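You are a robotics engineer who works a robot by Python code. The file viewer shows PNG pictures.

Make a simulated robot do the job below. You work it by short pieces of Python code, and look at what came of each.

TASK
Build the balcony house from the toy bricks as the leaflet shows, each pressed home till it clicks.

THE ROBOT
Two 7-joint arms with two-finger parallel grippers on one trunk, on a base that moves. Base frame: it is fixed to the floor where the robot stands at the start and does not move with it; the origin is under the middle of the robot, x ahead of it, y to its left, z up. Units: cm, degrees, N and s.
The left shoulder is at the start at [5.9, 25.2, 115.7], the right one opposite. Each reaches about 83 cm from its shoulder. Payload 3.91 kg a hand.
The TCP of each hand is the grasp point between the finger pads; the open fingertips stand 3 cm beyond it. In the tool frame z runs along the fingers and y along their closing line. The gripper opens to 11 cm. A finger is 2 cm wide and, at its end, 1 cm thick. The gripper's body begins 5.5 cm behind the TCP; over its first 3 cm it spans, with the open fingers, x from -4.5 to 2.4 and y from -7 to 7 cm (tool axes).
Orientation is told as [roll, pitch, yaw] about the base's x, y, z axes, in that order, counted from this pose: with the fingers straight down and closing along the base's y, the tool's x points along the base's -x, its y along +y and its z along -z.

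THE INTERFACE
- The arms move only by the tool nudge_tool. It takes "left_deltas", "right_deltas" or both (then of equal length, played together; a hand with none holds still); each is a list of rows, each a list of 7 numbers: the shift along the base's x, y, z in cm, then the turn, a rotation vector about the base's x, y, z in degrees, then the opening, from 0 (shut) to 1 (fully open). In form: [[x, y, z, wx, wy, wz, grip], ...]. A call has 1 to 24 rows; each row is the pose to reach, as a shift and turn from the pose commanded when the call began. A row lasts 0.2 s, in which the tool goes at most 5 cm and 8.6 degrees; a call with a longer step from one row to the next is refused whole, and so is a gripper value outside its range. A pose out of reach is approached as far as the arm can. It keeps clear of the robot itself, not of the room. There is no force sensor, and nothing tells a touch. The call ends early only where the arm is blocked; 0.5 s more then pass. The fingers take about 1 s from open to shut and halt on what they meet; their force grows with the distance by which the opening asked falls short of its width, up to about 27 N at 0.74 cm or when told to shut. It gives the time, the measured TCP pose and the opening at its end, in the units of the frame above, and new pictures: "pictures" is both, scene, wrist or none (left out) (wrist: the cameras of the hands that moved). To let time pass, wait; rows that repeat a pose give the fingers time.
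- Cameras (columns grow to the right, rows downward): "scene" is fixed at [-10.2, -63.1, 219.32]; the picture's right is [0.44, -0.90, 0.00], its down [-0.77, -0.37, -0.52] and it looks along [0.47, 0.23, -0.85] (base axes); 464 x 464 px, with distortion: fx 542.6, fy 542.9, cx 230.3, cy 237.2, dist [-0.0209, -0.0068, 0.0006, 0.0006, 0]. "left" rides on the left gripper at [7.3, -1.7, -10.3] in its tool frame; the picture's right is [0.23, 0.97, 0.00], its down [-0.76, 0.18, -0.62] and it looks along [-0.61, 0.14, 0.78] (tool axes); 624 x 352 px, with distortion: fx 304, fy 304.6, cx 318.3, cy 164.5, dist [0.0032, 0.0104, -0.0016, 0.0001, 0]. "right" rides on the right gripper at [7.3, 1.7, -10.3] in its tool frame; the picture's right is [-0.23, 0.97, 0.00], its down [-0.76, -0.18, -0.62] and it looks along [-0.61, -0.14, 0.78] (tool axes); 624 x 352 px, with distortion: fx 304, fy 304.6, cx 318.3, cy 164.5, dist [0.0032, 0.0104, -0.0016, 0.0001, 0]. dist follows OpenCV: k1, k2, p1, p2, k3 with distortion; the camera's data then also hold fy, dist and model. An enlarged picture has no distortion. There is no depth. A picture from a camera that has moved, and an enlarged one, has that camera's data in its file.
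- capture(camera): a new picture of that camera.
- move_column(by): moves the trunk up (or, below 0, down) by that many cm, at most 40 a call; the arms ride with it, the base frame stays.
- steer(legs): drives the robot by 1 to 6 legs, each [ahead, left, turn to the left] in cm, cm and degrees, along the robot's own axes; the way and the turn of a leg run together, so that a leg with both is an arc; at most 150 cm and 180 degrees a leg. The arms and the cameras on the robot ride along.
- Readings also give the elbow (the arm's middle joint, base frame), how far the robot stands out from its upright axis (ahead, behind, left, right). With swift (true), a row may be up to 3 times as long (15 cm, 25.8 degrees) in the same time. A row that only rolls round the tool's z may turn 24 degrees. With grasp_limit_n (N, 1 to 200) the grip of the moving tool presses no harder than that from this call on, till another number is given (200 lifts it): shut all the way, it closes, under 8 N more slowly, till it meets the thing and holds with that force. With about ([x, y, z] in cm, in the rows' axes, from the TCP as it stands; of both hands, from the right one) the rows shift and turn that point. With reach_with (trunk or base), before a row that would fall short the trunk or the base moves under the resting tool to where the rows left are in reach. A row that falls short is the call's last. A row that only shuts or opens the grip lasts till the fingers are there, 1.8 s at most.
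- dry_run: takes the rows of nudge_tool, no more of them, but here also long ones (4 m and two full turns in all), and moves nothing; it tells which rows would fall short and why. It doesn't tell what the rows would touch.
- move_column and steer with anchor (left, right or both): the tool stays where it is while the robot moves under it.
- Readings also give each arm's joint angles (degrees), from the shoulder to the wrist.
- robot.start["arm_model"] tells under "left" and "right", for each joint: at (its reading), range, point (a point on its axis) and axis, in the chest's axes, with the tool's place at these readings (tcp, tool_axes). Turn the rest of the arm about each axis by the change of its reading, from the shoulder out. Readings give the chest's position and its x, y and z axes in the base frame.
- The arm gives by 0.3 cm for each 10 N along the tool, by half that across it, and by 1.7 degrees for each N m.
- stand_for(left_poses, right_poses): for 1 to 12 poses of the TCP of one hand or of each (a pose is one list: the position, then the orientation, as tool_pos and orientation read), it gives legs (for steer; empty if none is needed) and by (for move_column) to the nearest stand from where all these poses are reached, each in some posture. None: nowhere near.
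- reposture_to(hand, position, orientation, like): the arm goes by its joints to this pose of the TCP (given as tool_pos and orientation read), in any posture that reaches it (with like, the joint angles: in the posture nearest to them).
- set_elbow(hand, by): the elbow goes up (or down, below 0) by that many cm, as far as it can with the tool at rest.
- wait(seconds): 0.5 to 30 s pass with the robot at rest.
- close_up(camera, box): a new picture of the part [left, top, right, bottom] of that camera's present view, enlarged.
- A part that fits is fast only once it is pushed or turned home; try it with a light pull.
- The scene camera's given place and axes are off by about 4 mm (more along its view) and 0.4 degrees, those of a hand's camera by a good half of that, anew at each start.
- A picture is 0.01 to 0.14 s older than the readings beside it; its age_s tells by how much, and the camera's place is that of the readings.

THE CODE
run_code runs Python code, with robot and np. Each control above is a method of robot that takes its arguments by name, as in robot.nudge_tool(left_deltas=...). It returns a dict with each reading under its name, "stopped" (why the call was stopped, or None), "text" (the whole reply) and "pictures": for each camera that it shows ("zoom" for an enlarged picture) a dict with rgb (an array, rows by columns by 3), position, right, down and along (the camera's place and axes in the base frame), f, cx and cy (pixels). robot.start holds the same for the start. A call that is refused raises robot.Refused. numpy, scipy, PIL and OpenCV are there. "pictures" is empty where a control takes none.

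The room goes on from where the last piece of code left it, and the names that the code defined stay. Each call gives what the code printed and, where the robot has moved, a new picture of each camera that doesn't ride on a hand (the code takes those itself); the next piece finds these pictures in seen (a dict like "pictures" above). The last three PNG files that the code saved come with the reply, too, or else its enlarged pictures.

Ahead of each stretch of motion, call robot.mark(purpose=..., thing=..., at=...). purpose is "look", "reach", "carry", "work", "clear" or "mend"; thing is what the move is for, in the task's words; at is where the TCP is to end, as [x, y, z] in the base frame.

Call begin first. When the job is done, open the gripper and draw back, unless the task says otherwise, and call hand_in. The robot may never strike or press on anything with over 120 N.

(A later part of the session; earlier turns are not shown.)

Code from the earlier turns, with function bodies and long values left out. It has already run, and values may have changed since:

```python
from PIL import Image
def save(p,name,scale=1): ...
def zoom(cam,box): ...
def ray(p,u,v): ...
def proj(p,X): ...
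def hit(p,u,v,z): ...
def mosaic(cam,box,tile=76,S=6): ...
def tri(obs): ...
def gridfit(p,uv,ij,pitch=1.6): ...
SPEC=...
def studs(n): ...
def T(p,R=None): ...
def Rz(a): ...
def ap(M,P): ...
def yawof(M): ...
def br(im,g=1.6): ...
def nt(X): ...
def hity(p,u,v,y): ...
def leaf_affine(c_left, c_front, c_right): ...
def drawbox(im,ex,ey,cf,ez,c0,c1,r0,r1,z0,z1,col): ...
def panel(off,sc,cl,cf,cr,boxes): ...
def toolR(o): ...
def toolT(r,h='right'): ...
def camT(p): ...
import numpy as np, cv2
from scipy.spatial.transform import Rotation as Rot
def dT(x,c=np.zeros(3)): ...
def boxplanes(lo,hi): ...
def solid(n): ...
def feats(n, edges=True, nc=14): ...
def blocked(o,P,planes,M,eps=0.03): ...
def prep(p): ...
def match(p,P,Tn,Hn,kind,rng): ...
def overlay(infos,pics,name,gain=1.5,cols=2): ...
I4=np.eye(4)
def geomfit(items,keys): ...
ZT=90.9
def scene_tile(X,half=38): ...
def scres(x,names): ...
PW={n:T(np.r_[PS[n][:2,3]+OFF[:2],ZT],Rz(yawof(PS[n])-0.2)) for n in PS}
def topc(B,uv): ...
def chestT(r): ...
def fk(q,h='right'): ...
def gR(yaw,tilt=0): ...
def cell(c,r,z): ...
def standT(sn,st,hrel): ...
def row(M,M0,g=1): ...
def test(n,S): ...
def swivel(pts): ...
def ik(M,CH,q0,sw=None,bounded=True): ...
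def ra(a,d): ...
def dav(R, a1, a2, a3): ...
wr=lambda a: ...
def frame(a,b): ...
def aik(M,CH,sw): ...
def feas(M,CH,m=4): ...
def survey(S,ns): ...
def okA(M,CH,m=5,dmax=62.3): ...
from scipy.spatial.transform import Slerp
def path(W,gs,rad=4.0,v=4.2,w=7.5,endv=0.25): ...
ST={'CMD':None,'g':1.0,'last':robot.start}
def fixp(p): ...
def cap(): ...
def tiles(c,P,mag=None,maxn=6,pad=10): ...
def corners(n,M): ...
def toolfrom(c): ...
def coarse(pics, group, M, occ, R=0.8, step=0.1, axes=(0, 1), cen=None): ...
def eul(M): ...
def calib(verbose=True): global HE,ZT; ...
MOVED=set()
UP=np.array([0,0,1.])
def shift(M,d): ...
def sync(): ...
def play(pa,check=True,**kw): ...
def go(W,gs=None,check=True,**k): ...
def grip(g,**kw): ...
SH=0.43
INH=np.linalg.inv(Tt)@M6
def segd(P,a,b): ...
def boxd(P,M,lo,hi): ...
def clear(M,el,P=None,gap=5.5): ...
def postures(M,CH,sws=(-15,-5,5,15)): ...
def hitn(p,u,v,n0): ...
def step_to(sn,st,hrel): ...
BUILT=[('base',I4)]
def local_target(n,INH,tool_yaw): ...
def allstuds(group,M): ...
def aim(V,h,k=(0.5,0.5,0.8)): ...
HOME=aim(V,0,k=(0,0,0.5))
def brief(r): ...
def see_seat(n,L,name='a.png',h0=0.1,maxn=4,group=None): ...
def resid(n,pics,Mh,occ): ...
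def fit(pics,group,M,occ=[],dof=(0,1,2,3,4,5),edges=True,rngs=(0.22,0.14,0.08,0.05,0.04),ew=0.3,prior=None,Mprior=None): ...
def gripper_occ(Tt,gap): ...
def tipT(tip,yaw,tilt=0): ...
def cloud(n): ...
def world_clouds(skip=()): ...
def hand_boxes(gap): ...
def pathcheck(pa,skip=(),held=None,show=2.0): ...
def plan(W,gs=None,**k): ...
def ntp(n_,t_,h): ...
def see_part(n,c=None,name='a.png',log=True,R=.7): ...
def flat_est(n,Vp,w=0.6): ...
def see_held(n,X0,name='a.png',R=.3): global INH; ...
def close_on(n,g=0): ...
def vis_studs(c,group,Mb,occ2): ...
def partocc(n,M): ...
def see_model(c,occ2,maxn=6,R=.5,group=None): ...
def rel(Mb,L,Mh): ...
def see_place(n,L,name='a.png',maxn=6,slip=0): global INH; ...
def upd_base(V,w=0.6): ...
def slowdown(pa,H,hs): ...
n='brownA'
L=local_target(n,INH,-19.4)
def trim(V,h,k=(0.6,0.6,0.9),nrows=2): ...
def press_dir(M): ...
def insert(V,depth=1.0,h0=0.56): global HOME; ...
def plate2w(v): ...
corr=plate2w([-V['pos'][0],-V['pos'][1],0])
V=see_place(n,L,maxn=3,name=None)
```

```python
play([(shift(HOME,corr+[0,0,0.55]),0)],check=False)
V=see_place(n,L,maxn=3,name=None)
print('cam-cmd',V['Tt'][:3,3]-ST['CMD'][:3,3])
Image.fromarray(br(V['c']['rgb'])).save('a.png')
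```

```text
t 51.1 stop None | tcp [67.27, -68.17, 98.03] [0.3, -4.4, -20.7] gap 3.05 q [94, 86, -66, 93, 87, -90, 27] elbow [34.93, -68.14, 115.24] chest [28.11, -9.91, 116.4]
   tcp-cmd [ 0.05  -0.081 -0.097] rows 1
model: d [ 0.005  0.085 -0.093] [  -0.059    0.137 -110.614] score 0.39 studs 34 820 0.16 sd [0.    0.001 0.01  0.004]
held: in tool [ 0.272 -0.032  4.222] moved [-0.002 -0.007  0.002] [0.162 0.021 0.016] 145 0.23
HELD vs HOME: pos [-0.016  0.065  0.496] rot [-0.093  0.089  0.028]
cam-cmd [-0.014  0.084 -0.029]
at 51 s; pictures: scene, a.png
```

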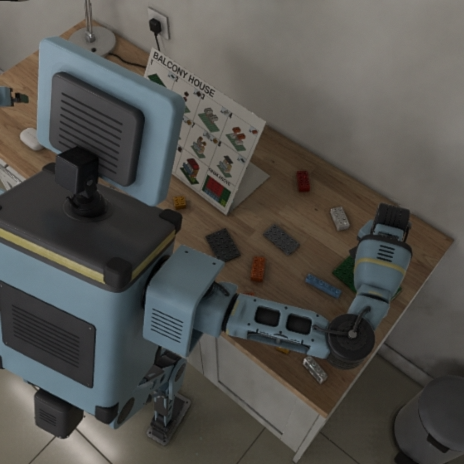

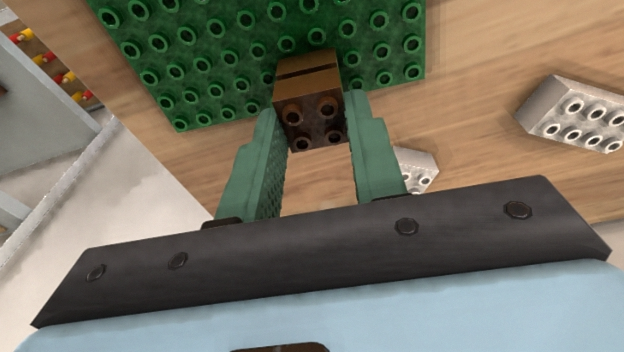

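```python
HOME=aim(V,0,k=(0.3,0.3,0.8))
play([(shift(HOME,[0,0,0.48]),0),(shift(HOME,[0,0,0.3]),0),(shift(HOME,[0,0,0.05]),0)],check=False)
V=see_place(n,L,maxn=3,name=None)
print('cam-cmd',V['Tt'][:3,3]-ST['CMD'][:3,3])
Image.fromarray(br(V['c']['rgb'])).save('a.png')
```

```text
t 51.9 stop None | tcp [67.19, -68.08, 97.93] [0.1, -4.6, -20.7] gap 3.05 q [94, 86, -66, 94, 87, -90, 28] elbow [34.93, -68.14, 115.24] chest [28.06, -9.85, 116.42]
   tcp-cmd [ 0.037 -0.003  0.249] rows 3
model: d [-0.007 -0.008 -0.042] [  -0.124    0.057 -110.601] score 0.4 studs 34 821 0.18 sd [0.    0.001 0.01  0.005]
held: in tool [ 0.275 -0.029  4.224] moved [0.002 0.002 0.003] [-0.043  0.04  -0.028] 145 0.16
HELD vs HOME: pos [-0.102  0.015  0.383] rot [0.132 0.01  0.039]
cam-cmd [0.023 0.098 0.352]
at 52 s; pictures: scene, a.png
```

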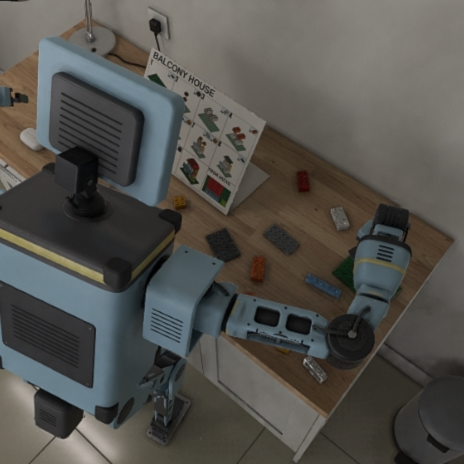

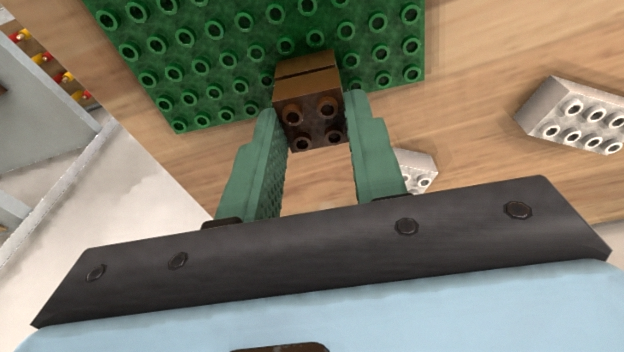

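```python
d=press_dir(HOME)
robot.mark(purpose='work',thing='second brown 2x2 brick (step 2): press home',at=HOME[:3,3].tolist())
play([(shift(HOME,d*s),0) for s in (0.3,0.65,0.95,1.2,1.35)],check=False)
V=see_place(n,L,maxn=3,slip=.45)
print('cam-cmd',V['Tt'][:3,3]-ST['CMD'][:3,3])
```

```text
t 53.2 stop None | tcp [67.16, -67.93, 97.85] [0.1, -5.4, -20.8] gap 3.06 q [93, 87, -65, 94, 87, -88, 28] elbow [34.98, -67.99, 114.97] chest [27.99, -9.79, 116.34]
   tcp-cmd [-0.042  0.165  1.569] rows 5
model: d [-0.041 -0.007 -0.051] [  -0.028    0.087 -110.507] score 0.4 studs 34 812 0.18 sd [0.    0.001 0.01  0.005]
held: in tool [ 0.311 -0.043  4.097] moved [ 0.037 -0.014 -0.128] [0.728 1.201 0.066] 147 0.17
HELD vs HOME: pos [-0.106 -0.001  0.393] rot [-0.292 -0.676 -0.149]
cam-cmd [-0.093  0.147  1.634]
at 53 s; pictures: scene, a.png
```

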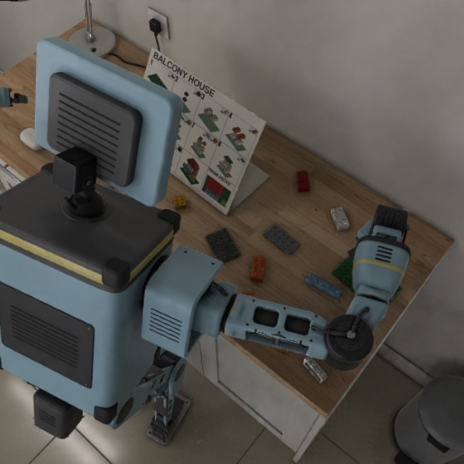

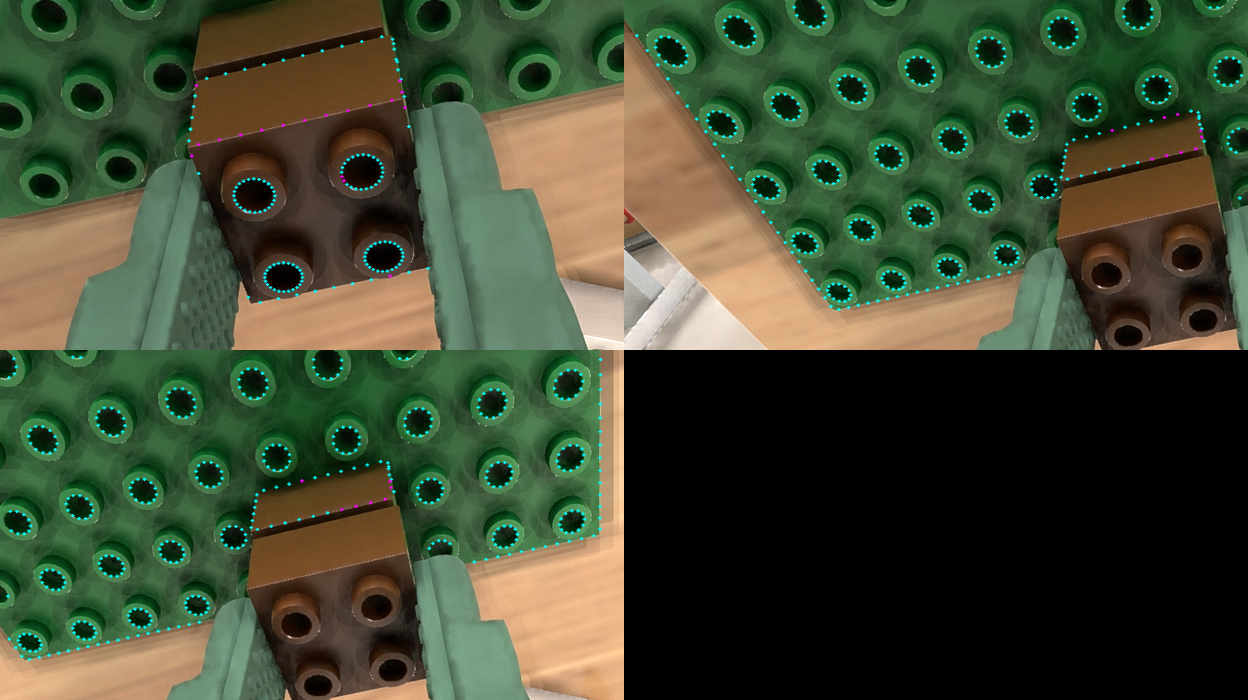

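```python
HOME=shift(HOME,[0,0,-0.128])
corr=plate2w([0.106,0,0])
robot.mark(purpose='mend',thing='second brown 2x2 brick (step 2): centre it on the studs',at=HOME[:3,3].tolist())
play([(shift(HOME,d*s),0) for s in (0.8,0.4,0.0)]+[(shift(HOME,[0,0,0.3]),0),(shift(HOME,corr+[0,0,0.52]),0)],check=False)
V=see_place(n,L,maxn=3,name=None)
print('cam-cmd',V['Tt'][:3,3]-ST['CMD'][:3,3])
uv=proj(V['c'],ap(V['Mh'],[0,0,0]))[0]
a_=zoom('right',[uv[0]-52,uv[1]-55,uv[0]+52,uv[1]+4]); Image.fromarray(br(a_['rgb'],2.2)).resize((1248,700),Image.LANCZOS).save('a.png')
```

```text
t 54.5 stop None | tcp [67.15, -68.2, 97.96] [0.1, -4.7, -20.3] gap 3.03 q [93, 86, -65, 93, 87, -89, 27] elbow [34.98, -67.99, 114.97] chest [28.1, -9.96, 116.33]
   tcp-cmd [ 0.034 -0.024 -0.063] rows 5
model: d [-0.028 -0.096  0.202] [  -0.162    0.15  -110.407] score 0.37 studs 32 813 0.18 sd [0.    0.001 0.01  0.005]
held: in tool [ 0.292 -0.049  4.106] moved [-0.019 -0.006  0.009] [ 0.    -0.106 -0.037] 142 0.21
HELD vs HOME: pos [0.008 0.05  0.207] rot [-0.894 -0.72   0.141]
cam-cmd [ 0.059  0.005 -0.038]
at 55 s; pictures: scene, a.png
```

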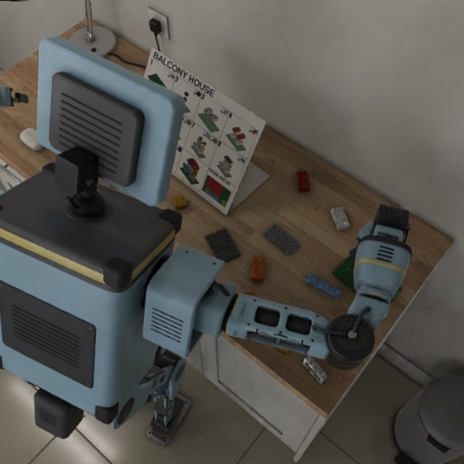

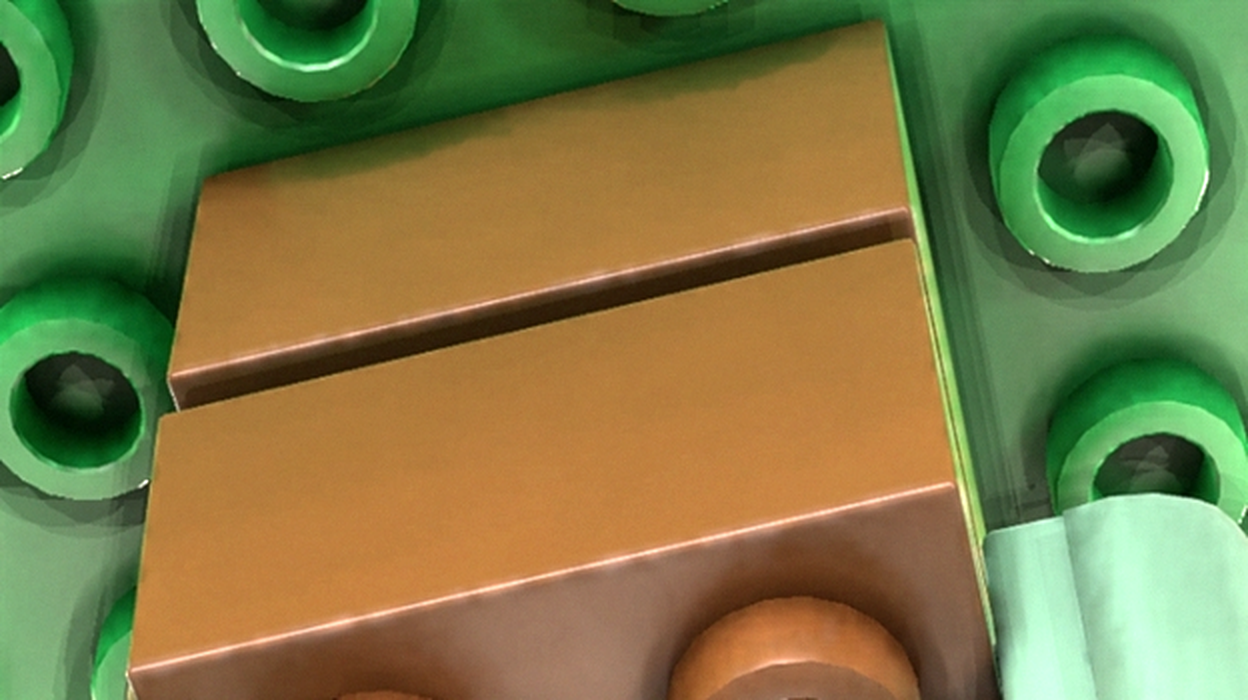

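```python
HOME=shift(HOME,corr)
robot.mark(purpose='work',thing='second brown 2x2 brick (step 2): press home',at=HOME[:3,3].tolist())
play([(shift(HOME,[0,0,.25]),0)]+[(shift(HOME,d*s),0) for s in (0,0.3,0.55,0.7)],check=False)
V=see_place(n,L,maxn=3,name=None)
print('cam-cmd',V['Tt'][:3,3]-ST['CMD'][:3,3])
if V['pos'][2]>0.04:
    play([(shift(HOME,d*s),0) for s in (1.0,1.25)],check=False)
    V=see_place(n,L,maxn=3,name=None,slip=.3)
    print('cam-cmd',V['Tt'][:3,3]-ST['CMD'][:3,3])
uv=proj(V['c'],ap(V['Mh'],[0,0,0]))[0]
a_=zoom('right',[uv[0]-52,uv[1]-55,uv[0]+52,uv[1]+4]); Image.fromarray(br(a_['rgb'],2.2)).save('a.png')
```

```text
t 55.7 stop None | tcp [67.16, -68.22, 97.47] [0.1, -5.0, -20.4] gap 3.03 q [93, 87, -65, 93, 87, -88, 27] elbow [34.84, -68.21, 114.94] chest [28.1, -9.98, 116.42]
   tcp-cmd [ 0.019 -0.034  0.667] rows 5
model: d [-0.036 -0.211 -0.014] [  -0.036    0.064 -110.344] score 0.4 studs 33 768 0.18 sd [0.    0.001 0.01  0.005]
held: in tool [ 0.302 -0.047  4.097] moved [ 0.01   0.002 -0.009] [-0.039  0.079  0.006] 141 0.23
HELD vs HOME: pos [0.005 0.037 0.028] rot [-0.689 -0.664  0.054]
cam-cmd [-0.007 -0.073  0.782]
at 56 s; pictures: scene, a.png
```

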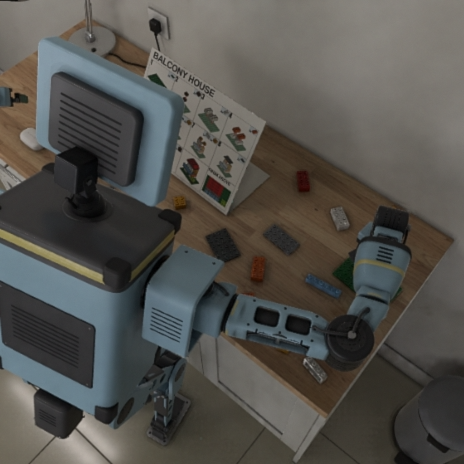

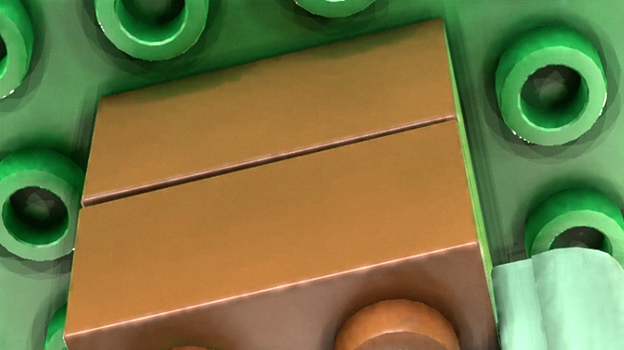

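```python
play([(shift(HOME,d*s),0) for s in (1.0,1.25)],check=False)
V=see_place(n,L,maxn=3,name=None,slip=.2)
print('cam-cmd',V['Tt'][:3,3]-ST['CMD'][:3,3])
uv=proj(V['c'],ap(V['Mh'],[0,0,0]))[0]
a_=zoom('right',[uv[0]-52,uv[1]-55,uv[0]+52,uv[1]+4]); Image.fromarray(br(a_['rgb'],2.2)).save('a.png')
```

```text
t 56.3 stop None | tcp [67.09, -68.23, 97.58] [0.0, -5.5, -20.4] gap 3.05 q [92, 87, -65, 94, 87, -87, 27] elbow [34.38, -68.18, 115.34] chest [27.95, -9.9, 116.31]
   tcp-cmd [-0.072 -0.037  1.327] rows 2
model: d [-0.055 -0.221  0.019] [  -0.035    0.101 -110.315] score 0.4 studs 34 768 0.18 sd [0.    0.001 0.01  0.005]
held: in tool [ 0.3   -0.041  4.085] moved [-0.003  0.006 -0.012] [-0.427  0.032  0.076] 142 0.2
HELD vs HOME: pos [ 0.003  0.039 -0.011] rot [-0.119 -0.161 -0.073]
cam-cmd [-0.091 -0.072  1.315]
at 56 s; pictures: scene, a.png
```

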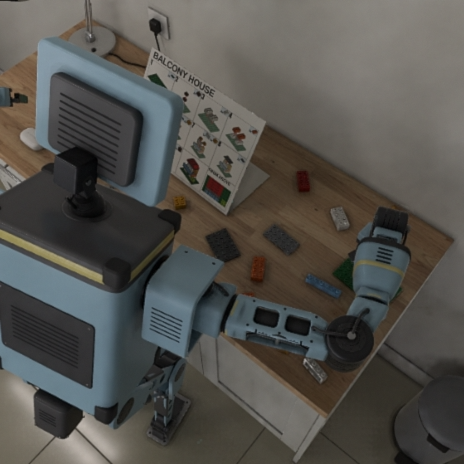

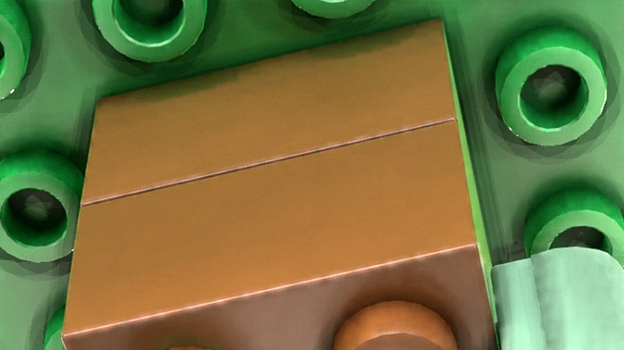

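```python
def release(n,L,V,open_by=1.1):
    C=ST['CMD']; z0=HOME[2,3]-C[2,3]; m=max(2,int(np.ceil(z0/0.4))); g=ST['g']
    rows=[(T(C[:3,3]+(HOME[:3,3]-C[:3,3])*s,C[:3,:3]),g) for s in (np.arange(1,m+1)/m)**0.8*0.95]
    go_=min(1,(ST['last']['right_finger_gap']+0.1+open_by)/11.02)
    play(rows+[(rows[-1][0],go_)],check=False); BUILT.append((n,L)); upd_base(V)
GH={'b':0.9}
def grasp_pose(n,yaw,tilt=0,h=0.9,off=(0,0)):
    M=PW[n]; y0=yawof(M); yw=y0+90*round(wr(yaw-y0)/90); yw=wr(yw)
    along=abs(round(wr(yw-y0)/90))%2==1; w=(SPEC[n][0] if along else SPEC[n][1])*1.6
    return tipT(M[:3,3]+M[:3,:3]@[*off,h],yw,tilt),w
def blendR(A,B,s): return Slerp([0,1],Rot.from_matrix([A[:3,:3],B[:3,:3]]))([s]).as_matrix()[0]
def travel(end,rise,zmin,gend,vias=(),drop=2.5,rad=None,g1=None):
    """rise straight, cross at TCP height >= zmin, come down straight on end"""
    C=ST['CMD']; a=shift(C,[0,0,max(rise,zmin-C[2,3])]); b=shift(end,[0,0,max(drop,zmin-end[2,3])])
    pts=[a[:3,3]]+[np.array(v_,float) for v_ in vias]+[b[:3,3]]; s=np.r_[0,np.cumsum(np.linalg.norm(np.diff(pts,axis=0),axis=1))]; s/=s[-1]
    W=[T(p_,blendR(C,end,si)) for p_,si in zip(pts,s)]+[end]; g0=ST['g'] if g1 is None else g1
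    gs=[g0+(gend-g0)*si for si in s]+[gend]
    return plan(W,gs,rad=rad or [min(2.5,.5*(a[2,3]-C[2,3]))]+[10]*len(vias)+[min(2.5,.7*(b[2,3]-end[2,3]))],v=4.4,w=8.2)
robot.mark(purpose='clear',thing='second brown 2x2 brick (step 2)',at=shift(HOME,[0,0,3])[:3,3].tolist())
release(n,L,V)
n='whiteA'; Gp,w=grasp_pose(n,-50); g=(w+2.0)/11.02
robot.mark(purpose='reach',thing='white 2x4 brick (step 3)',at=Gp[:3,3].tolist())
pa=travel(shift(Gp,[0,0,3.2]),3.6,ZT+7,g,drop=1.5); pathcheck(pa+[(Gp,g)]); play(pa)
Vp=see_part(n)
r=robot.wait(seconds=1.0); brief(r); Vp2=see_part(n,log=False,name=None)
```

```text
t 57.6 stop None | tcp [66.99, -68.07, 97.43] [0.0, -4.4, -20.5] gap 4.27 q [92, 87, -65, 94, 87, -89, 27] elbow [35.01, -68.33, 114.87] chest [28.15, -9.97, 116.34]
   tcp-cmd [-0.128  0.107 -0.01 ] rows 5
clearances: tip-brownA 0.49@0, tip-table 0.90@8, tip-whiteA 1.00@8, tip-brownB 1.24@0, finger-brownA 1.39@0, finger-whiteA 1.47@8 | rows 9
t 59.6 stop None | tcp [78.77, -55.77, 98.02] [-0.1, -0.1, -50.6] gap 8.36 q [102, 60, -68, 80, 81, -99, 69] elbow [49.01, -62.52, 112.72] chest [27.96, -9.92, 116.52]
   tcp-cmd [ 0.103 -0.204 -0.124] rows 8
whiteA score 0.39 d [0.009 0.112 0.026] rp [-0.03   0.055] dyaw -0.10 574 0.22 | in tool [0.2   0.133 7.174]
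t 60.6 stop None | tcp [78.76, -55.76, 98.04] [-0.1, -0.2, -50.5] gap 8.36 q [102, 60, -68, 80, 81, -99, 69] elbow [48.74, -62.7, 112.49] chest [27.96, -9.9, 116.52]
whiteA score 0.39 d [0.01  0.101 0.029] rp [-0.041  0.114] dyaw -0.12 574 0.21 | in tool [0.181 0.127 7.189]
at 61 s; pictures: scene, a.png
```

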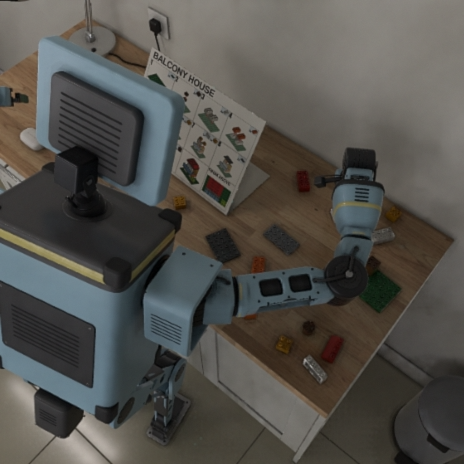

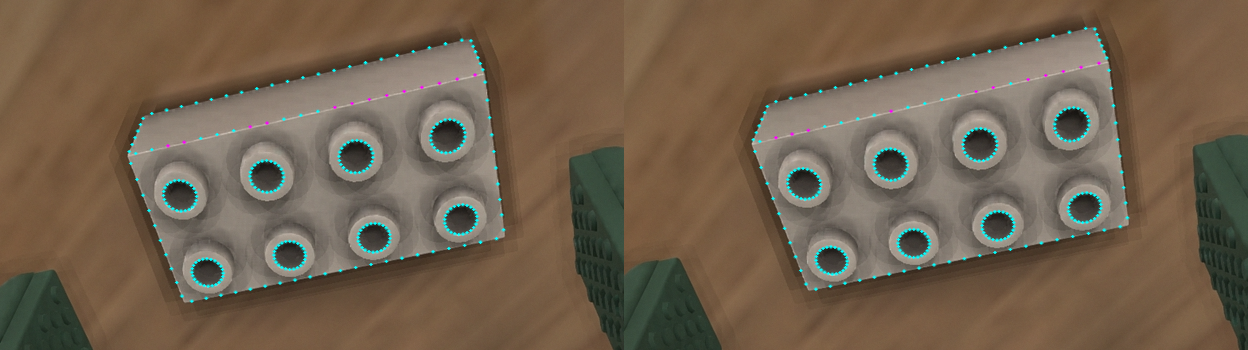

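```python
ERR=[]
def cmdspace(tag,X):
    M=ST['CMD']@X; ERR.append((tag,M,ST['last']['right_joint angles'])); print('   cmd-space',tag,M[:3,3],'%.2f'%yawof(M))
def pick(n,Vp,yaw,tilt=0,h=0.9,off=(0,0),g=0):
    cmdspace(n+' hover',Vp['X'])
    PW[n]=flat_est(n,Vp); Gp,w=grasp_pose(n,yaw,tilt,h,off)
    pa=plan([Gp],v=1.8); assert pathcheck(pa,show=1.0)>0.05; play(pa,check=False)
    Vq=see_part(n,log=False,name=None,R=.4); X=Vq['X']; cmdspace(n+' down',X)
    Xe=np.linalg.inv(Gp)@PW[n]; assert np.abs(X[:3,3]-Xe[:3,3]).max()<0.45,'not where expected'
    grip(g); X0=X.copy(); X0[1,3]-=X[1,3]-(0 if abs(off[0])+abs(off[1])==0 else Xe[1,3])
    see_held(n,X0); MOVED.add(n)
pick(n,Vp,-50)
```

```text
cmd-space whiteA hover [ 78.643 -55.327  90.97 ] 39.34
clearances: tip-table 0.90@3, tip-whiteA 0.99@2 | rows 4
t 61.7 stop None | tcp [78.64, -55.48, 94.73] [-0.1, -0.2, -50.5] gap 8.36 q [98, 60, -68, 81, 80, -96, 70] elbow [48.52, -62.59, 111.37] chest [27.97, -9.9, 116.52]
   tcp-cmd [-0.033  0.018 -0.214] rows 4
whiteA score 0.39 d [-0.094 -0.06   0.005] rp [-0.032 -0.037] dyaw -0.08 570 0.27 | in tool [-0.18  -0.011  3.97 ]
   cmd-space whiteA down [ 78.778 -55.644  90.974] 39.16
t 62.7 stop None | tcp [78.64, -55.49, 94.73] [-0.1, -0.2, -50.5] gap 6.28 q [98, 60, -68, 81, 80, -96, 70] elbow [48.52, -62.59, 111.37] chest [27.96, -9.9, 116.52]
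   tcp-cmd [-0.033  0.008 -0.214] rows 1
held whiteA score 0.39 in tool [-0.199 -0.034  3.977] rp world [-0.226 -0.011] vs before [-0.019 -0.034  0.008] [ 0.04  -0.186 -0.203] 559 0.2
at 63 s; pictures: scene, a.png
```

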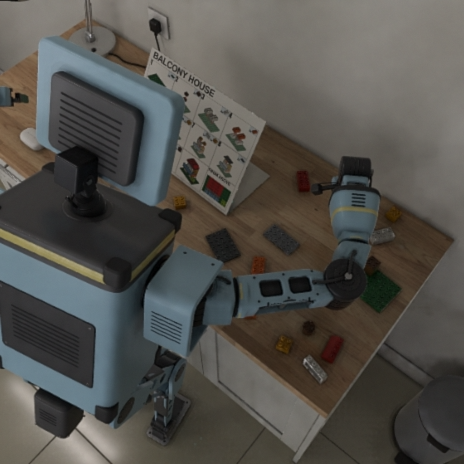

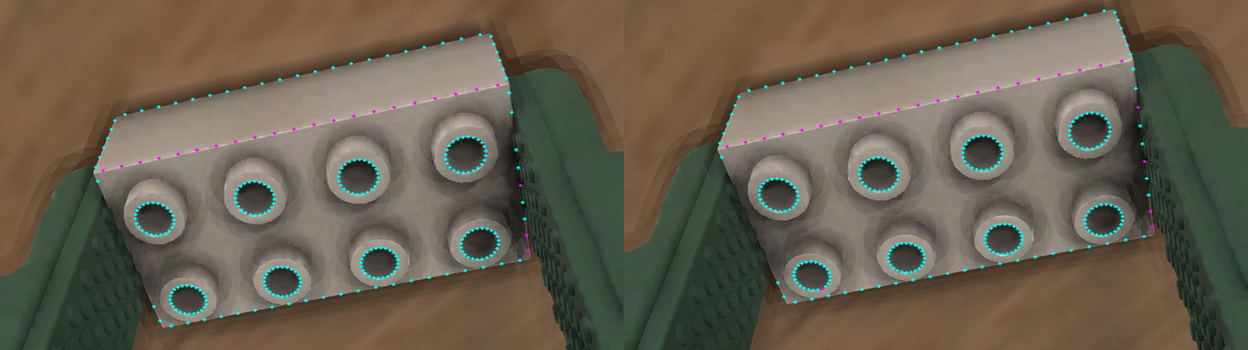

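```python
def carry(n,tool_yaw,zmin,side=(0,0),h=1.0,vias=(),rise=3.5,drop=2.5,run=True,what=None):
    global L
    L=local_target(n,INH,tool_yaw); Th=PW['base']@L@np.linalg.inv(INH)
    end=shift(Th,plate2w([*side,h])); pa=travel(end,rise,zmin,ST['g'],vias,drop=drop)
    m=pathcheck(pa,skip=(n,),held=n,show=1.5); assert m>0.1 or not run
    if not run: return pa
    robot.mark(purpose='carry',thing=what or n,at=Th[:3,3].tolist()); play(pa)
    V=see_place(n,L); cmdspace(n+' model',np.linalg.inv(V['Tt'])@V['Mb']); upd_base(V); return V
V=carry(n,-110.4,ZT+9.5,side=(-0.55,0),what='white 2x4 brick (step 3)')
```

```text
clearances: held-brownA 0.55@10, held-brownB 0.55@11, held-base 0.57@11, held-table 0.84@0, finger-brownA 1.09@11, tip-brownA 1.29@11, tip-brownB 1.29@11, tip-base 1.35@11 | rows 12
t 65.6 stop None | tcp [67.12, -64.03, 96.27] [0.1, 0.2, -110.4] gap 6.28 q [92, 83, -66, 97, 88, -92, 123] elbow [36.7, -67.93, 114.34] chest [27.95, -9.9, 116.56]
   tcp-cmd [ 0.084 -0.052 -0.258] rows 12
model: d [-0.044  0.053 -0.057] [   0.063    0.131 -110.327] score 0.39 studs 16 732 0.22 sd [0.001 0.002 0.012 0.005]
held: in tool [-0.208 -0.037  3.982] moved [-0.01  -0.004  0.005] [ 0.046 -0.136  0.017] 560 0.16
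HELD vs HOME: pos [-0.391  0.281  0.91 ] rot [-0.065 -0.269 -0.118]
   cmd-space whiteA model [ 63.371 -68.366  90.982] -110.23
at 66 s; pictures: scene, a.png
```

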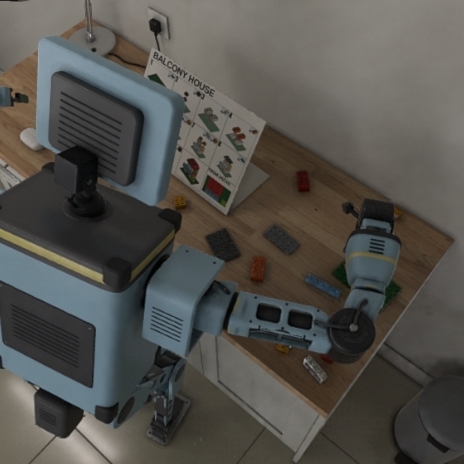

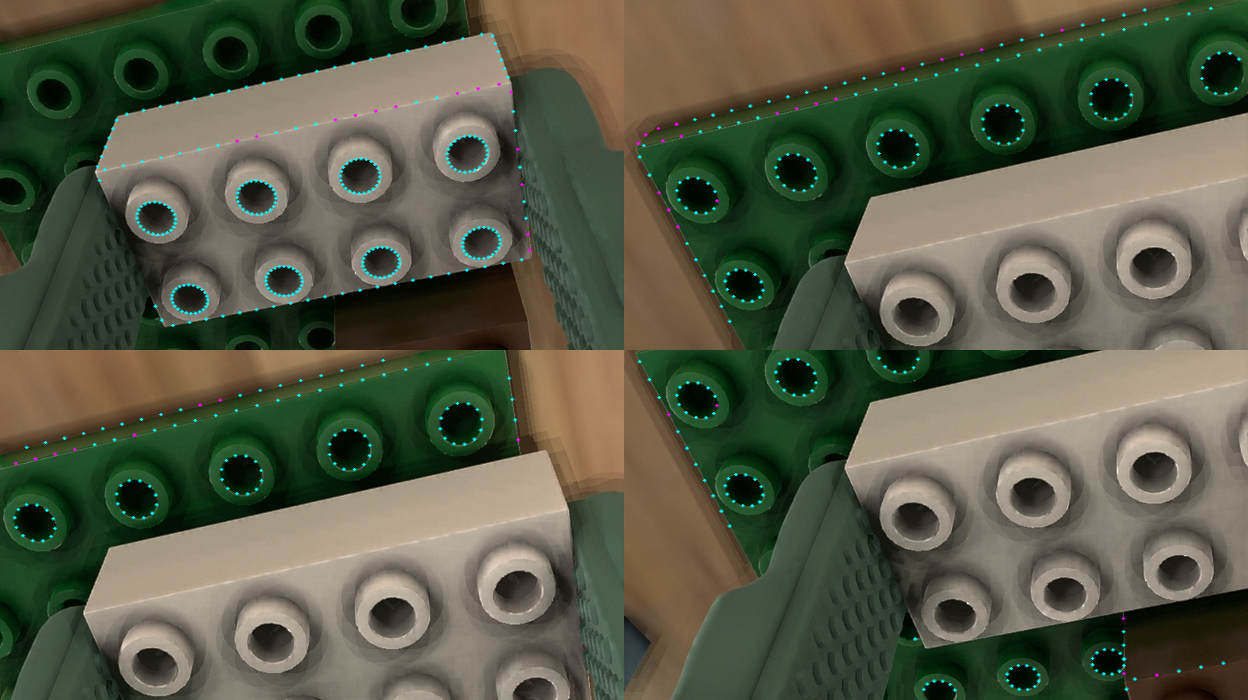

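```python
def move_rel(V,dpos,k=(0.6,0.6,0.9),nrows=2):
    """shift by dpos (plate axes), turning the brick toward home about its foot"""
    M=aim(V,0,k); M=shift(M,plate2w(V['pos']+np.array(dpos))); C=ST['CMD']; rows=[]
    for i in range(nrows):
        s=(i+1)/nrows; p_=C[:3,3]+(M[:3,3]-C[:3,3])*[min(1,s*1.7),min(1,s*1.7),s]; rows.append((T(p_,M[:3,:3]),ST['g']))
    play(rows,check=False); return V['pos']+np.array(dpos)
def look(exp=None,name=None,maxn=4,slip=0):
    V=see_place(n,L,maxn=maxn,name=name or 'a.png',slip=slip); cmdspace(n+' model',np.linalg.inv(V['Tt'])@V['Mb']); upd_base(V)
    if exp is not None: print('   >>> move error',V['pos']-exp)
    return V
exp=move_rel(V,[0.36,-0.2,-0.33]); V=look(exp)
```

```text
t 66.4 stop None | tcp [66.78, -64.16, 96.15] [0.1, 0.2, -110.4] gap 6.28 q [92, 84, -66, 97, 88, -91, 123] elbow [36.51, -68.02, 114.82] chest [27.96, -9.9, 116.56]
   tcp-cmd [ 0.062  0.095 -0.047] rows 2
model: d [-0.112  0.153 -0.119] [   0.006    0.243 -110.373] score 0.39 studs 16 601 0.2 sd [0.001 0.001 0.011 0.005]
held: in tool [-0.204 -0.039  3.981] moved [ 0.004 -0.001 -0.001] [0.032 0.059 0.012] 560 0.14
HELD vs HOME: pos [-0.123  0.044  0.615] rot [-0.078 -0.243 -0.113]
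   cmd-space whiteA model [ 63.382 -68.461  90.931] -110.14
   >>> move error [-0.092 -0.037  0.034]
at 66 s; pictures: scene, a.png
```

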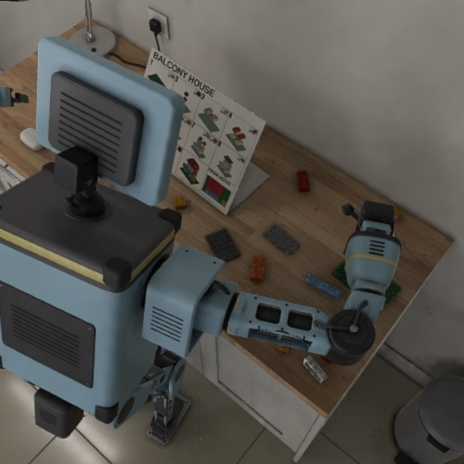

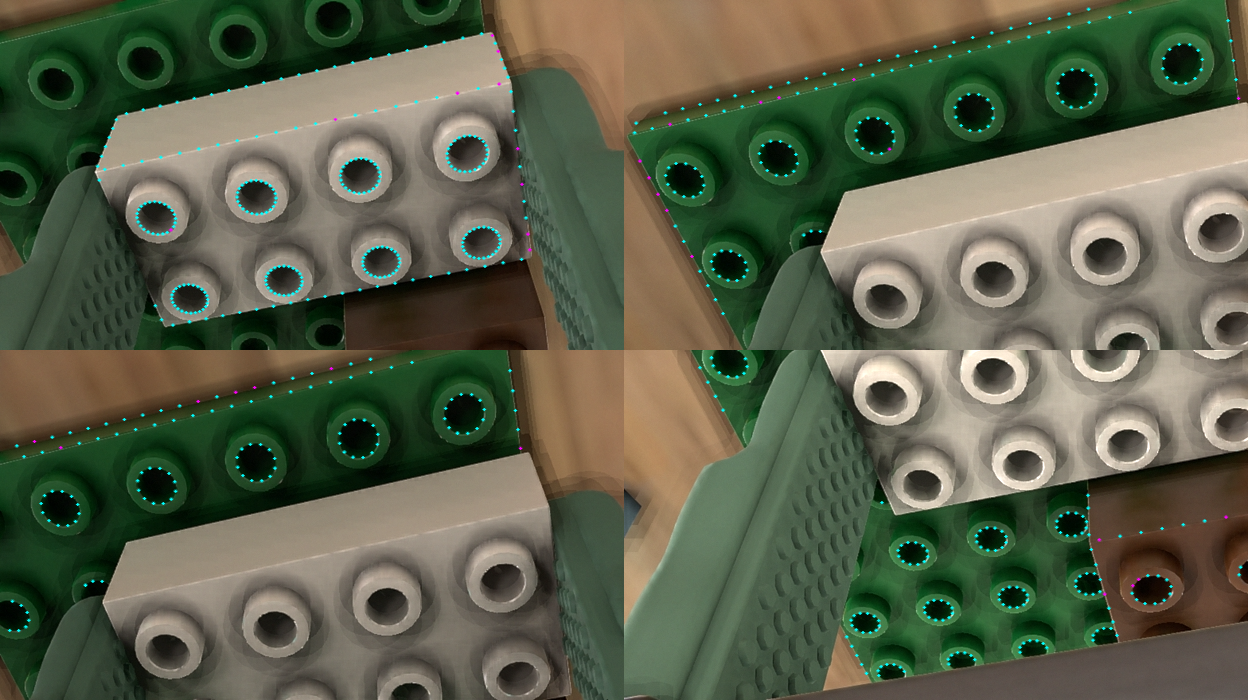

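```python
def touch(V,bias=(0,0),h=0.08,k=(0.6,0.6,0.9)):
    global HOME
    HOME=shift(aim(V,0,k),plate2w([*bias,0])); h0=V['pos'][2]
    hs=[max(.52,h0-.15)]+([0.55] if h0>0.9 else [])+[0.35,h]
    play([(shift(HOME,[0,0,z]),ST['g']) for z in hs],check=False)
robot.mark(purpose='work',thing='white 2x4 brick (step 3): seat and press home',at=aim(V,0)[:3,3].tolist())
touch(V,(0.04,0)); V=look(np.array([0.04,0,0.08]))
```

```text
t 67.3 stop None | tcp [66.61, -64.34, 95.77] [0.1, 0.2, -110.4] gap 6.28 q [91, 84, -66, 97, 88, -91, 123] elbow [35.92, -67.91, 114.46] chest [27.93, -9.88, 116.57]
   tcp-cmd [-0.003  0.059  0.108] rows 3
model: d [-0.104  0.042 -0.   ] [  -0.008    0.096 -110.391] score 0.39 studs 16 560 0.23 sd [0.001 0.002 0.013 0.007]
held: in tool [-0.205 -0.042  3.984] moved [-0.001 -0.003  0.003] [0.068 0.013 0.023] 558 0.14
HELD vs HOME: pos [ 0.042 -0.019  0.281] rot [-0.12  -0.225 -0.039]
   cmd-space whiteA model [ 63.398 -68.463  90.716] -110.13
   >>> move error [ 0.002 -0.019  0.201]
at 67 s; pictures: scene, a.png
```

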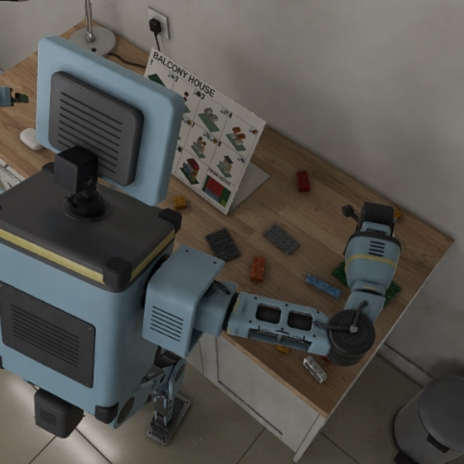

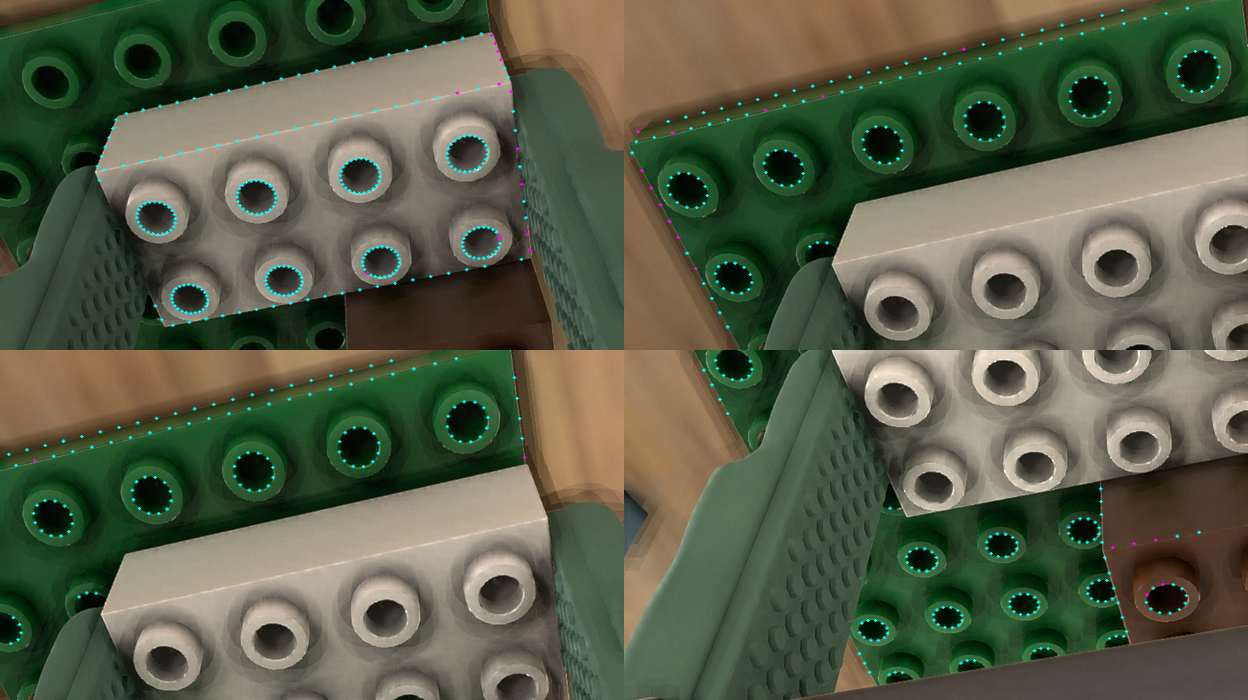

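```python
def press(depth=1.25,frm=0.08):
    d=press_dir(HOME); m=max(2,int(np.ceil((depth+frm)/0.36)))
    play([(shift(HOME,d*s),ST['g']) for s in -frm+(depth+frm)*(np.arange(1,m+1)/m)**0.85],check=False)
press(1.25); V=look(slip=.3)
```

```text
t 68.3 stop None | tcp [66.65, -64.38, 95.43] [0.5, 0.6, -110.3] gap 6.28 q [90, 85, -66, 97, 88, -89, 122] elbow [35.91, -68.01, 114.39] chest [28.02, -9.89, 116.59]
   tcp-cmd [0.035 0.014 1.098] rows 4
model: d [ 0.02   0.022 -0.085] [  -0.055    0.283 -110.384] score 0.39 studs 16 525 0.22 sd [0.001 0.002 0.015 0.006]
held: in tool [-0.209 -0.045  3.984] moved [-0.004 -0.003 -0.   ] [ 0.085 -0.088  0.049] 557 0.14
HELD vs HOME: pos [ 0.042 -0.018 -0.02 ] rot [0.302 0.178 0.08 ]
   cmd-space whiteA model [ 63.376 -68.457  89.741] -110.30
at 68 s; pictures: scene, a.png
```

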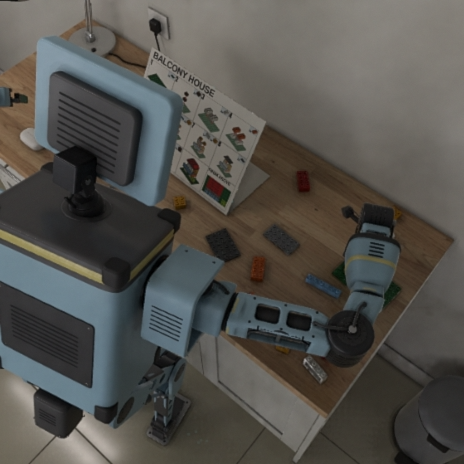

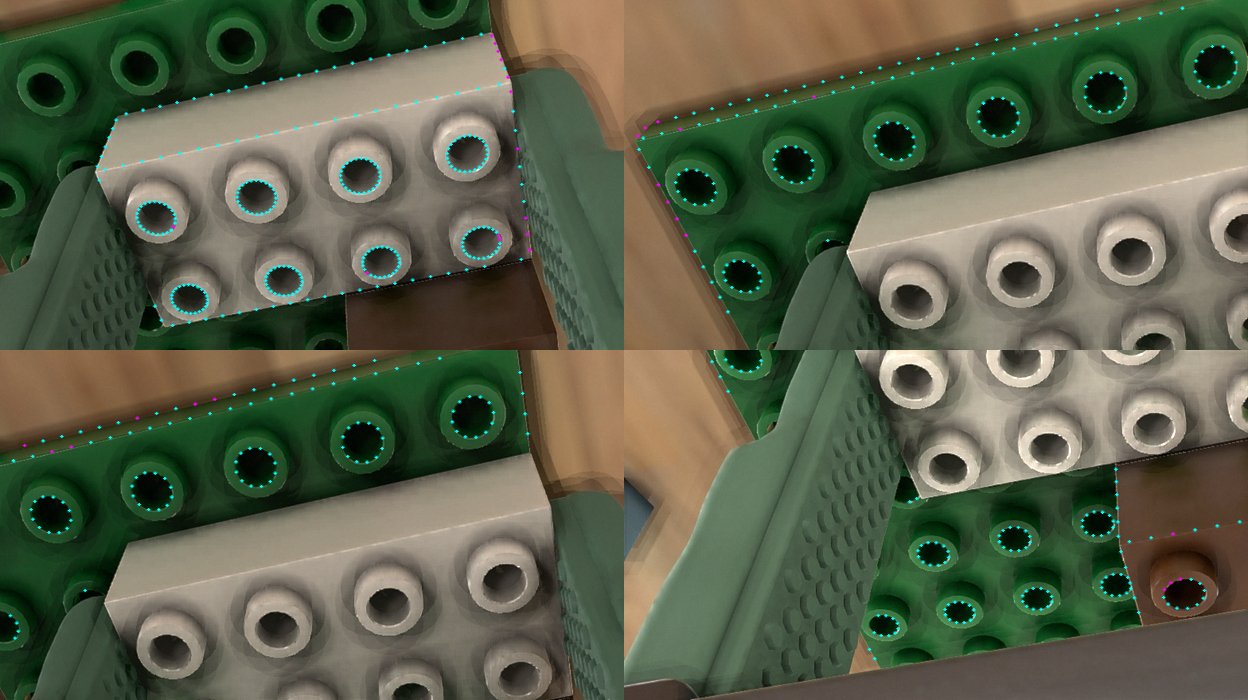

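```python
def check_seat(n,L,name='a.png'):
    c=cap(); Tt=toolfrom(c); occ=gripper_occ(Tt,ST['last']['right_finger_gap']); grp=[b for b in BUILT if b[0]!=n]
    Mb2,ib,pb=see_model(c,occ+partocc(n,PW['base']@L),4,group=grp)
    Mh=Mb2@L; ph=tiles(c,corners(n,Mh),pad=10,maxn=4); occ3=occ+[(solid(n2),Mb2@L2) for n2,L2 in grp]
    Mh2,ih=fit(ph,[(n,I4)],Mh,occ3,rngs=(.15,.1,.06,.04),prior=[.3,.3,.3,1,1,1],ew=.1); pos,rot=rel(Mb2,L,Mh2)
    print('SEAT',n,'pos',pos,'rot',rot,ih['n'],ih['rms'])
    if name: overlay([ih,ib],(ph[:1]+pb)[:2],name)
    upd_base(dict(Mb=Mb2)); return pos,rot
robot.mark(purpose='clear',thing='white 2x4 brick (step 3)',at=shift(HOME,[0,0,3])[:3,3].tolist())
release(n,L,V); check_seat(n,L)
```

```text
t 69.6 stop None | tcp [66.59, -64.33, 95.55] [0.3, 0.4, -110.0] gap 7.45 q [90, 84, -66, 97, 88, -90, 122] elbow [35.91, -68.01, 114.39] chest [28.21, -10.04, 116.65]
   tcp-cmd [-0.023  0.069  0.03 ] rows 5
model: d [-0.036 -0.076 -0.007] [   0.079    0.176 -110.113] score 0.39 studs 18 595 0.23 sd [0.001 0.002 0.014 0.006]
SEAT whiteA pos [ 0.025 -0.014 -0.002] rot [0.357 0.319 0.087] 557 0.14
at 70 s; pictures: scene, a.png
```

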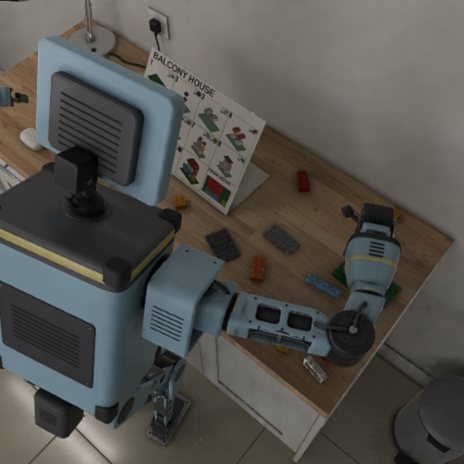

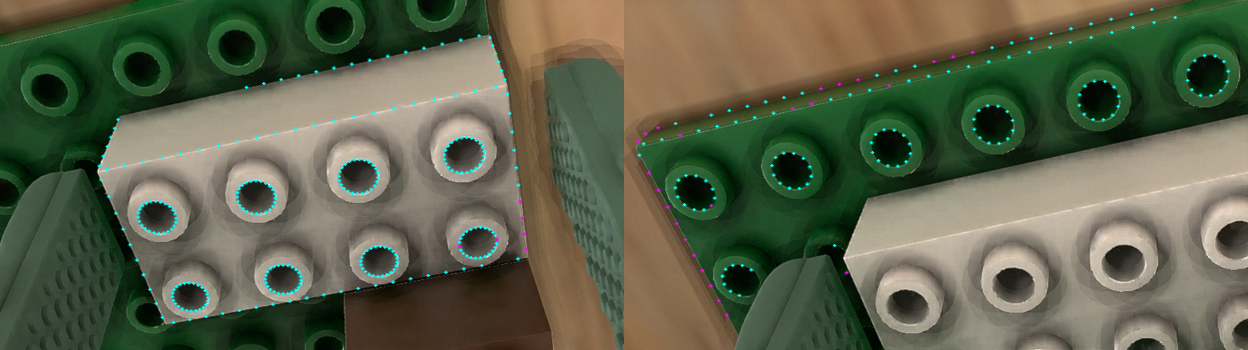

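```python
def reach(n_,yaw,zmin,tilt=0,h=0.9,off=(0,0),rise=3.6,margin=2.0,hover=3.2,vias=(),what=None,run=True,drop=1.5):
    global n
    n=n_; Gp,w=grasp_pose(n,yaw,tilt,h,off); g=min(1,(w+margin)/11.02)
    pa=travel(shift(Gp,[0,0,hover]),rise,zmin,g,vias,drop=drop); m=pathcheck(pa+[(shift(Gp,[0,0,hover/2]),g),(Gp,g)],show=1.5)
    if not run: return pa
    assert m>0.05
    robot.mark(purpose='reach',thing=what or n,at=Gp[:3,3].tolist()); play(pa)
    return see_part(n)
Vp=reach('whiteB',-139,ZT+10,what='second white 2x4 brick (step 3)',rise=5)
pick(n,Vp,-139)
```

```text
clearances: tip-whiteA 0.54@0, finger-brownA 0.72@0, tip-brownA 0.88@0, tip-brownB 0.89@0, tip-table 0.90@9, tip-whiteB 1.00@9, tip-base 1.13@0, finger-whiteB 1.47@9, cam-wall 3.97@7 | rows 10
t 71.6 stop None | tcp [78.15, -67.8, 98.01] [0.0, 0.0, -139.2] gap 8.37 q [101, 62, -64, 61, 77, -99, 136] elbow [48.04, -63.44, 112.58] chest [28.16, -10.05, 116.64]
   tcp-cmd [ 0.014  0.091 -0.134] rows 8
whiteB score 0.39 d [-0.064  0.014 -0.077] rp [-0.274 -0.11 ] dyaw 0.05 572 0.2 | in tool [0.053 0.003 7.238]
   cmd-space whiteB hover [ 78.178 -67.859  90.906] -49.09
clearances: tip-table 0.90@3, tip-whiteB 0.99@2, cam-wall 3.97@0 | rows 4
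t 72.6 stop None | tcp [78.03, -67.71, 94.82] [0.1, 0.0, -139.1] gap 8.37 q [97, 62, -64, 61, 77, -95, 136] elbow [47.69, -63.41, 111.61] chest [28.16, -10.05, 116.64]
   tcp-cmd [-0.071  0.167 -0.124] rows 4
whiteB score 0.39 d [ 0.136 -0.042 -0.135] rp [-0.185 -0.185] dyaw -0.01 565 0.26 | in tool [-0.011  0.107  4.003]
   cmd-space whiteB down [ 78.162 -67.965  90.94 ] -49.09
t 73.7 stop None | tcp [78.04, -67.7, 94.84] [0.1, 0.0, -139.1] gap 6.28 q [97, 62, -64, 61, 77, -95, 136] elbow [47.69, -63.41, 111.61] chest [28.16, -10.04, 116.64]
   tcp-cmd [-0.061  0.177 -0.104] rows 1
held whiteB score 0.39 in tool [-0.022 -0.036  4.014] rp world [-0.277 -0.149] vs before [-0.011 -0.036  0.011] [ 0.057 -0.113 -0.018] 560 0.19
at 74 s; pictures: scene, a.png
```

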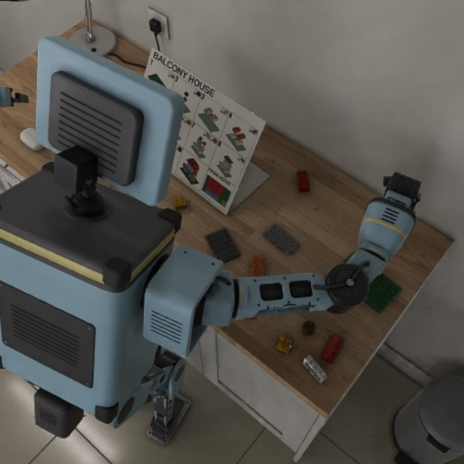

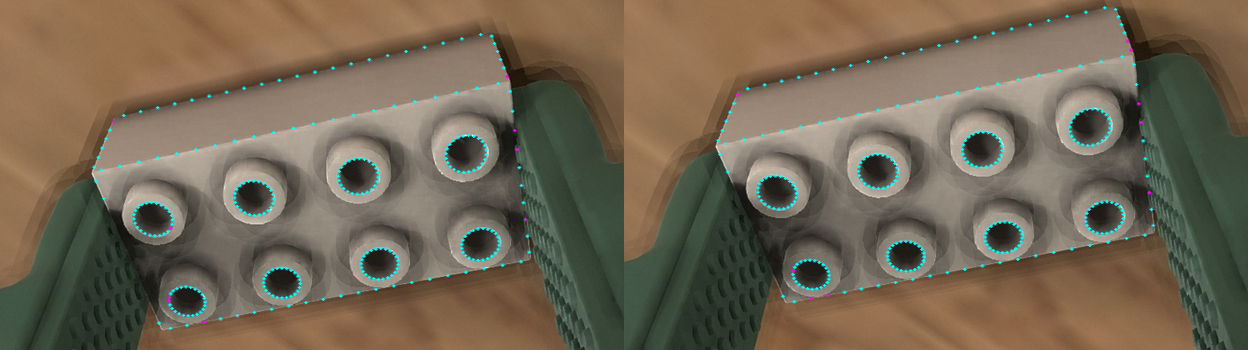

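```python
def model_occ(Mb=None,skip=None):
    Mb=PW['base'] if Mb is None else Mb; o=[]
    for n2,L2 in BUILT[1:]:
        if n2==skip: continue
        nx,ny,h,k=SPEC[n2]; o.append((solid(n2)+[0,0,0,.1],Mb@L2)); s=studs(n2); o.append((boxplanes(s.min(0)-[.55,.55,SH],s.max(0)+[.55,.55,.08]),Mb@L2))
    return o
def see_place(n,L,name='a.png',maxn=6,slip=0):
    global INH
    c=cap(); Tt=toolfrom(c); occ=gripper_occ(Tt,ST['last']['right_finger_gap']); Mh=Tt@INH; occh=occ+model_occ()
    ph=tiles(c,corners(n,Mh),pad=10,maxn=4)
    if slip: Mh,s=coarse(ph,[(n,I4)],Mh,occh,R=slip,step=.075,axes=(0,2),cen=Tt[:3,:3].T)
    oneD=len({round(s[1],2) for s in studs(n)})==1
    Mh2,ih=fit(ph,[(n,I4)],Mh,occh,rngs=(.15,.1,.06,.04),prior=[.3,.3,.3,1,1,1],ew=.4 if oneD else .1)
    Mb2,ib,pb=see_model(c,occ+partocc(n,Mh2),maxn); X=np.linalg.inv(Tt)@Mh2; pos,rot=rel(Mb2,L,Mh2)
    print('held: in tool',X[:3,3],'moved',X[:3,3]-INH[:3,3],np.degrees(Rot.from_matrix(X[:3,:3]@INH[:3,:3].T).as_rotvec()),ih['n'],ih['rms'])
    print('HELD vs HOME: pos',pos,'rot',rot)
    if name: overlay([ih,ib],(ph[:1]+pb)[:4],name)
    assert ih['rms']<0.5,'held part lost'
    INH=X
    return dict(c=c,Tt=Tt,Mh=Mh2,Mb=Mb2,ih=ih,ib=ib,L=L,pos=pos,rot=rot)
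V=carry(n,-110.2,ZT+8.5,side=(0.6,0),what='second white 2x4 brick (step 3)',vias=[ap(PW['base'],cell(7.0,-1.5,8.5))[0]])
```

```text
clearances: held-brownA 0.01@4, tip-brownA 0.50@3, held-base 0.57@7, held-brownB 0.60@7, held-table 0.78@0, finger-brownA 0.95@7, tip-brownB 1.14@7, tip-base 1.38@7 | rows 8
Traceback (most recent call last):
  File "code76", line 22, in <module>
    V=carry(n,-110.2,ZT+8.5,side=(0.6,0),what='second white 2x4 brick (step 3)',vias=[ap(PW['base'],cell(7.0,-1.5,8.5))[0]])
  File "code70", line 6, in carry
    m=pathcheck(pa,skip=(n,),held=n,show=1.5); assert m>0.1 or not run
                                                      ^^^^^^^^^^^^^^^^
AssertionError
at 74 s; pictures: none, as the robot has not moved
```

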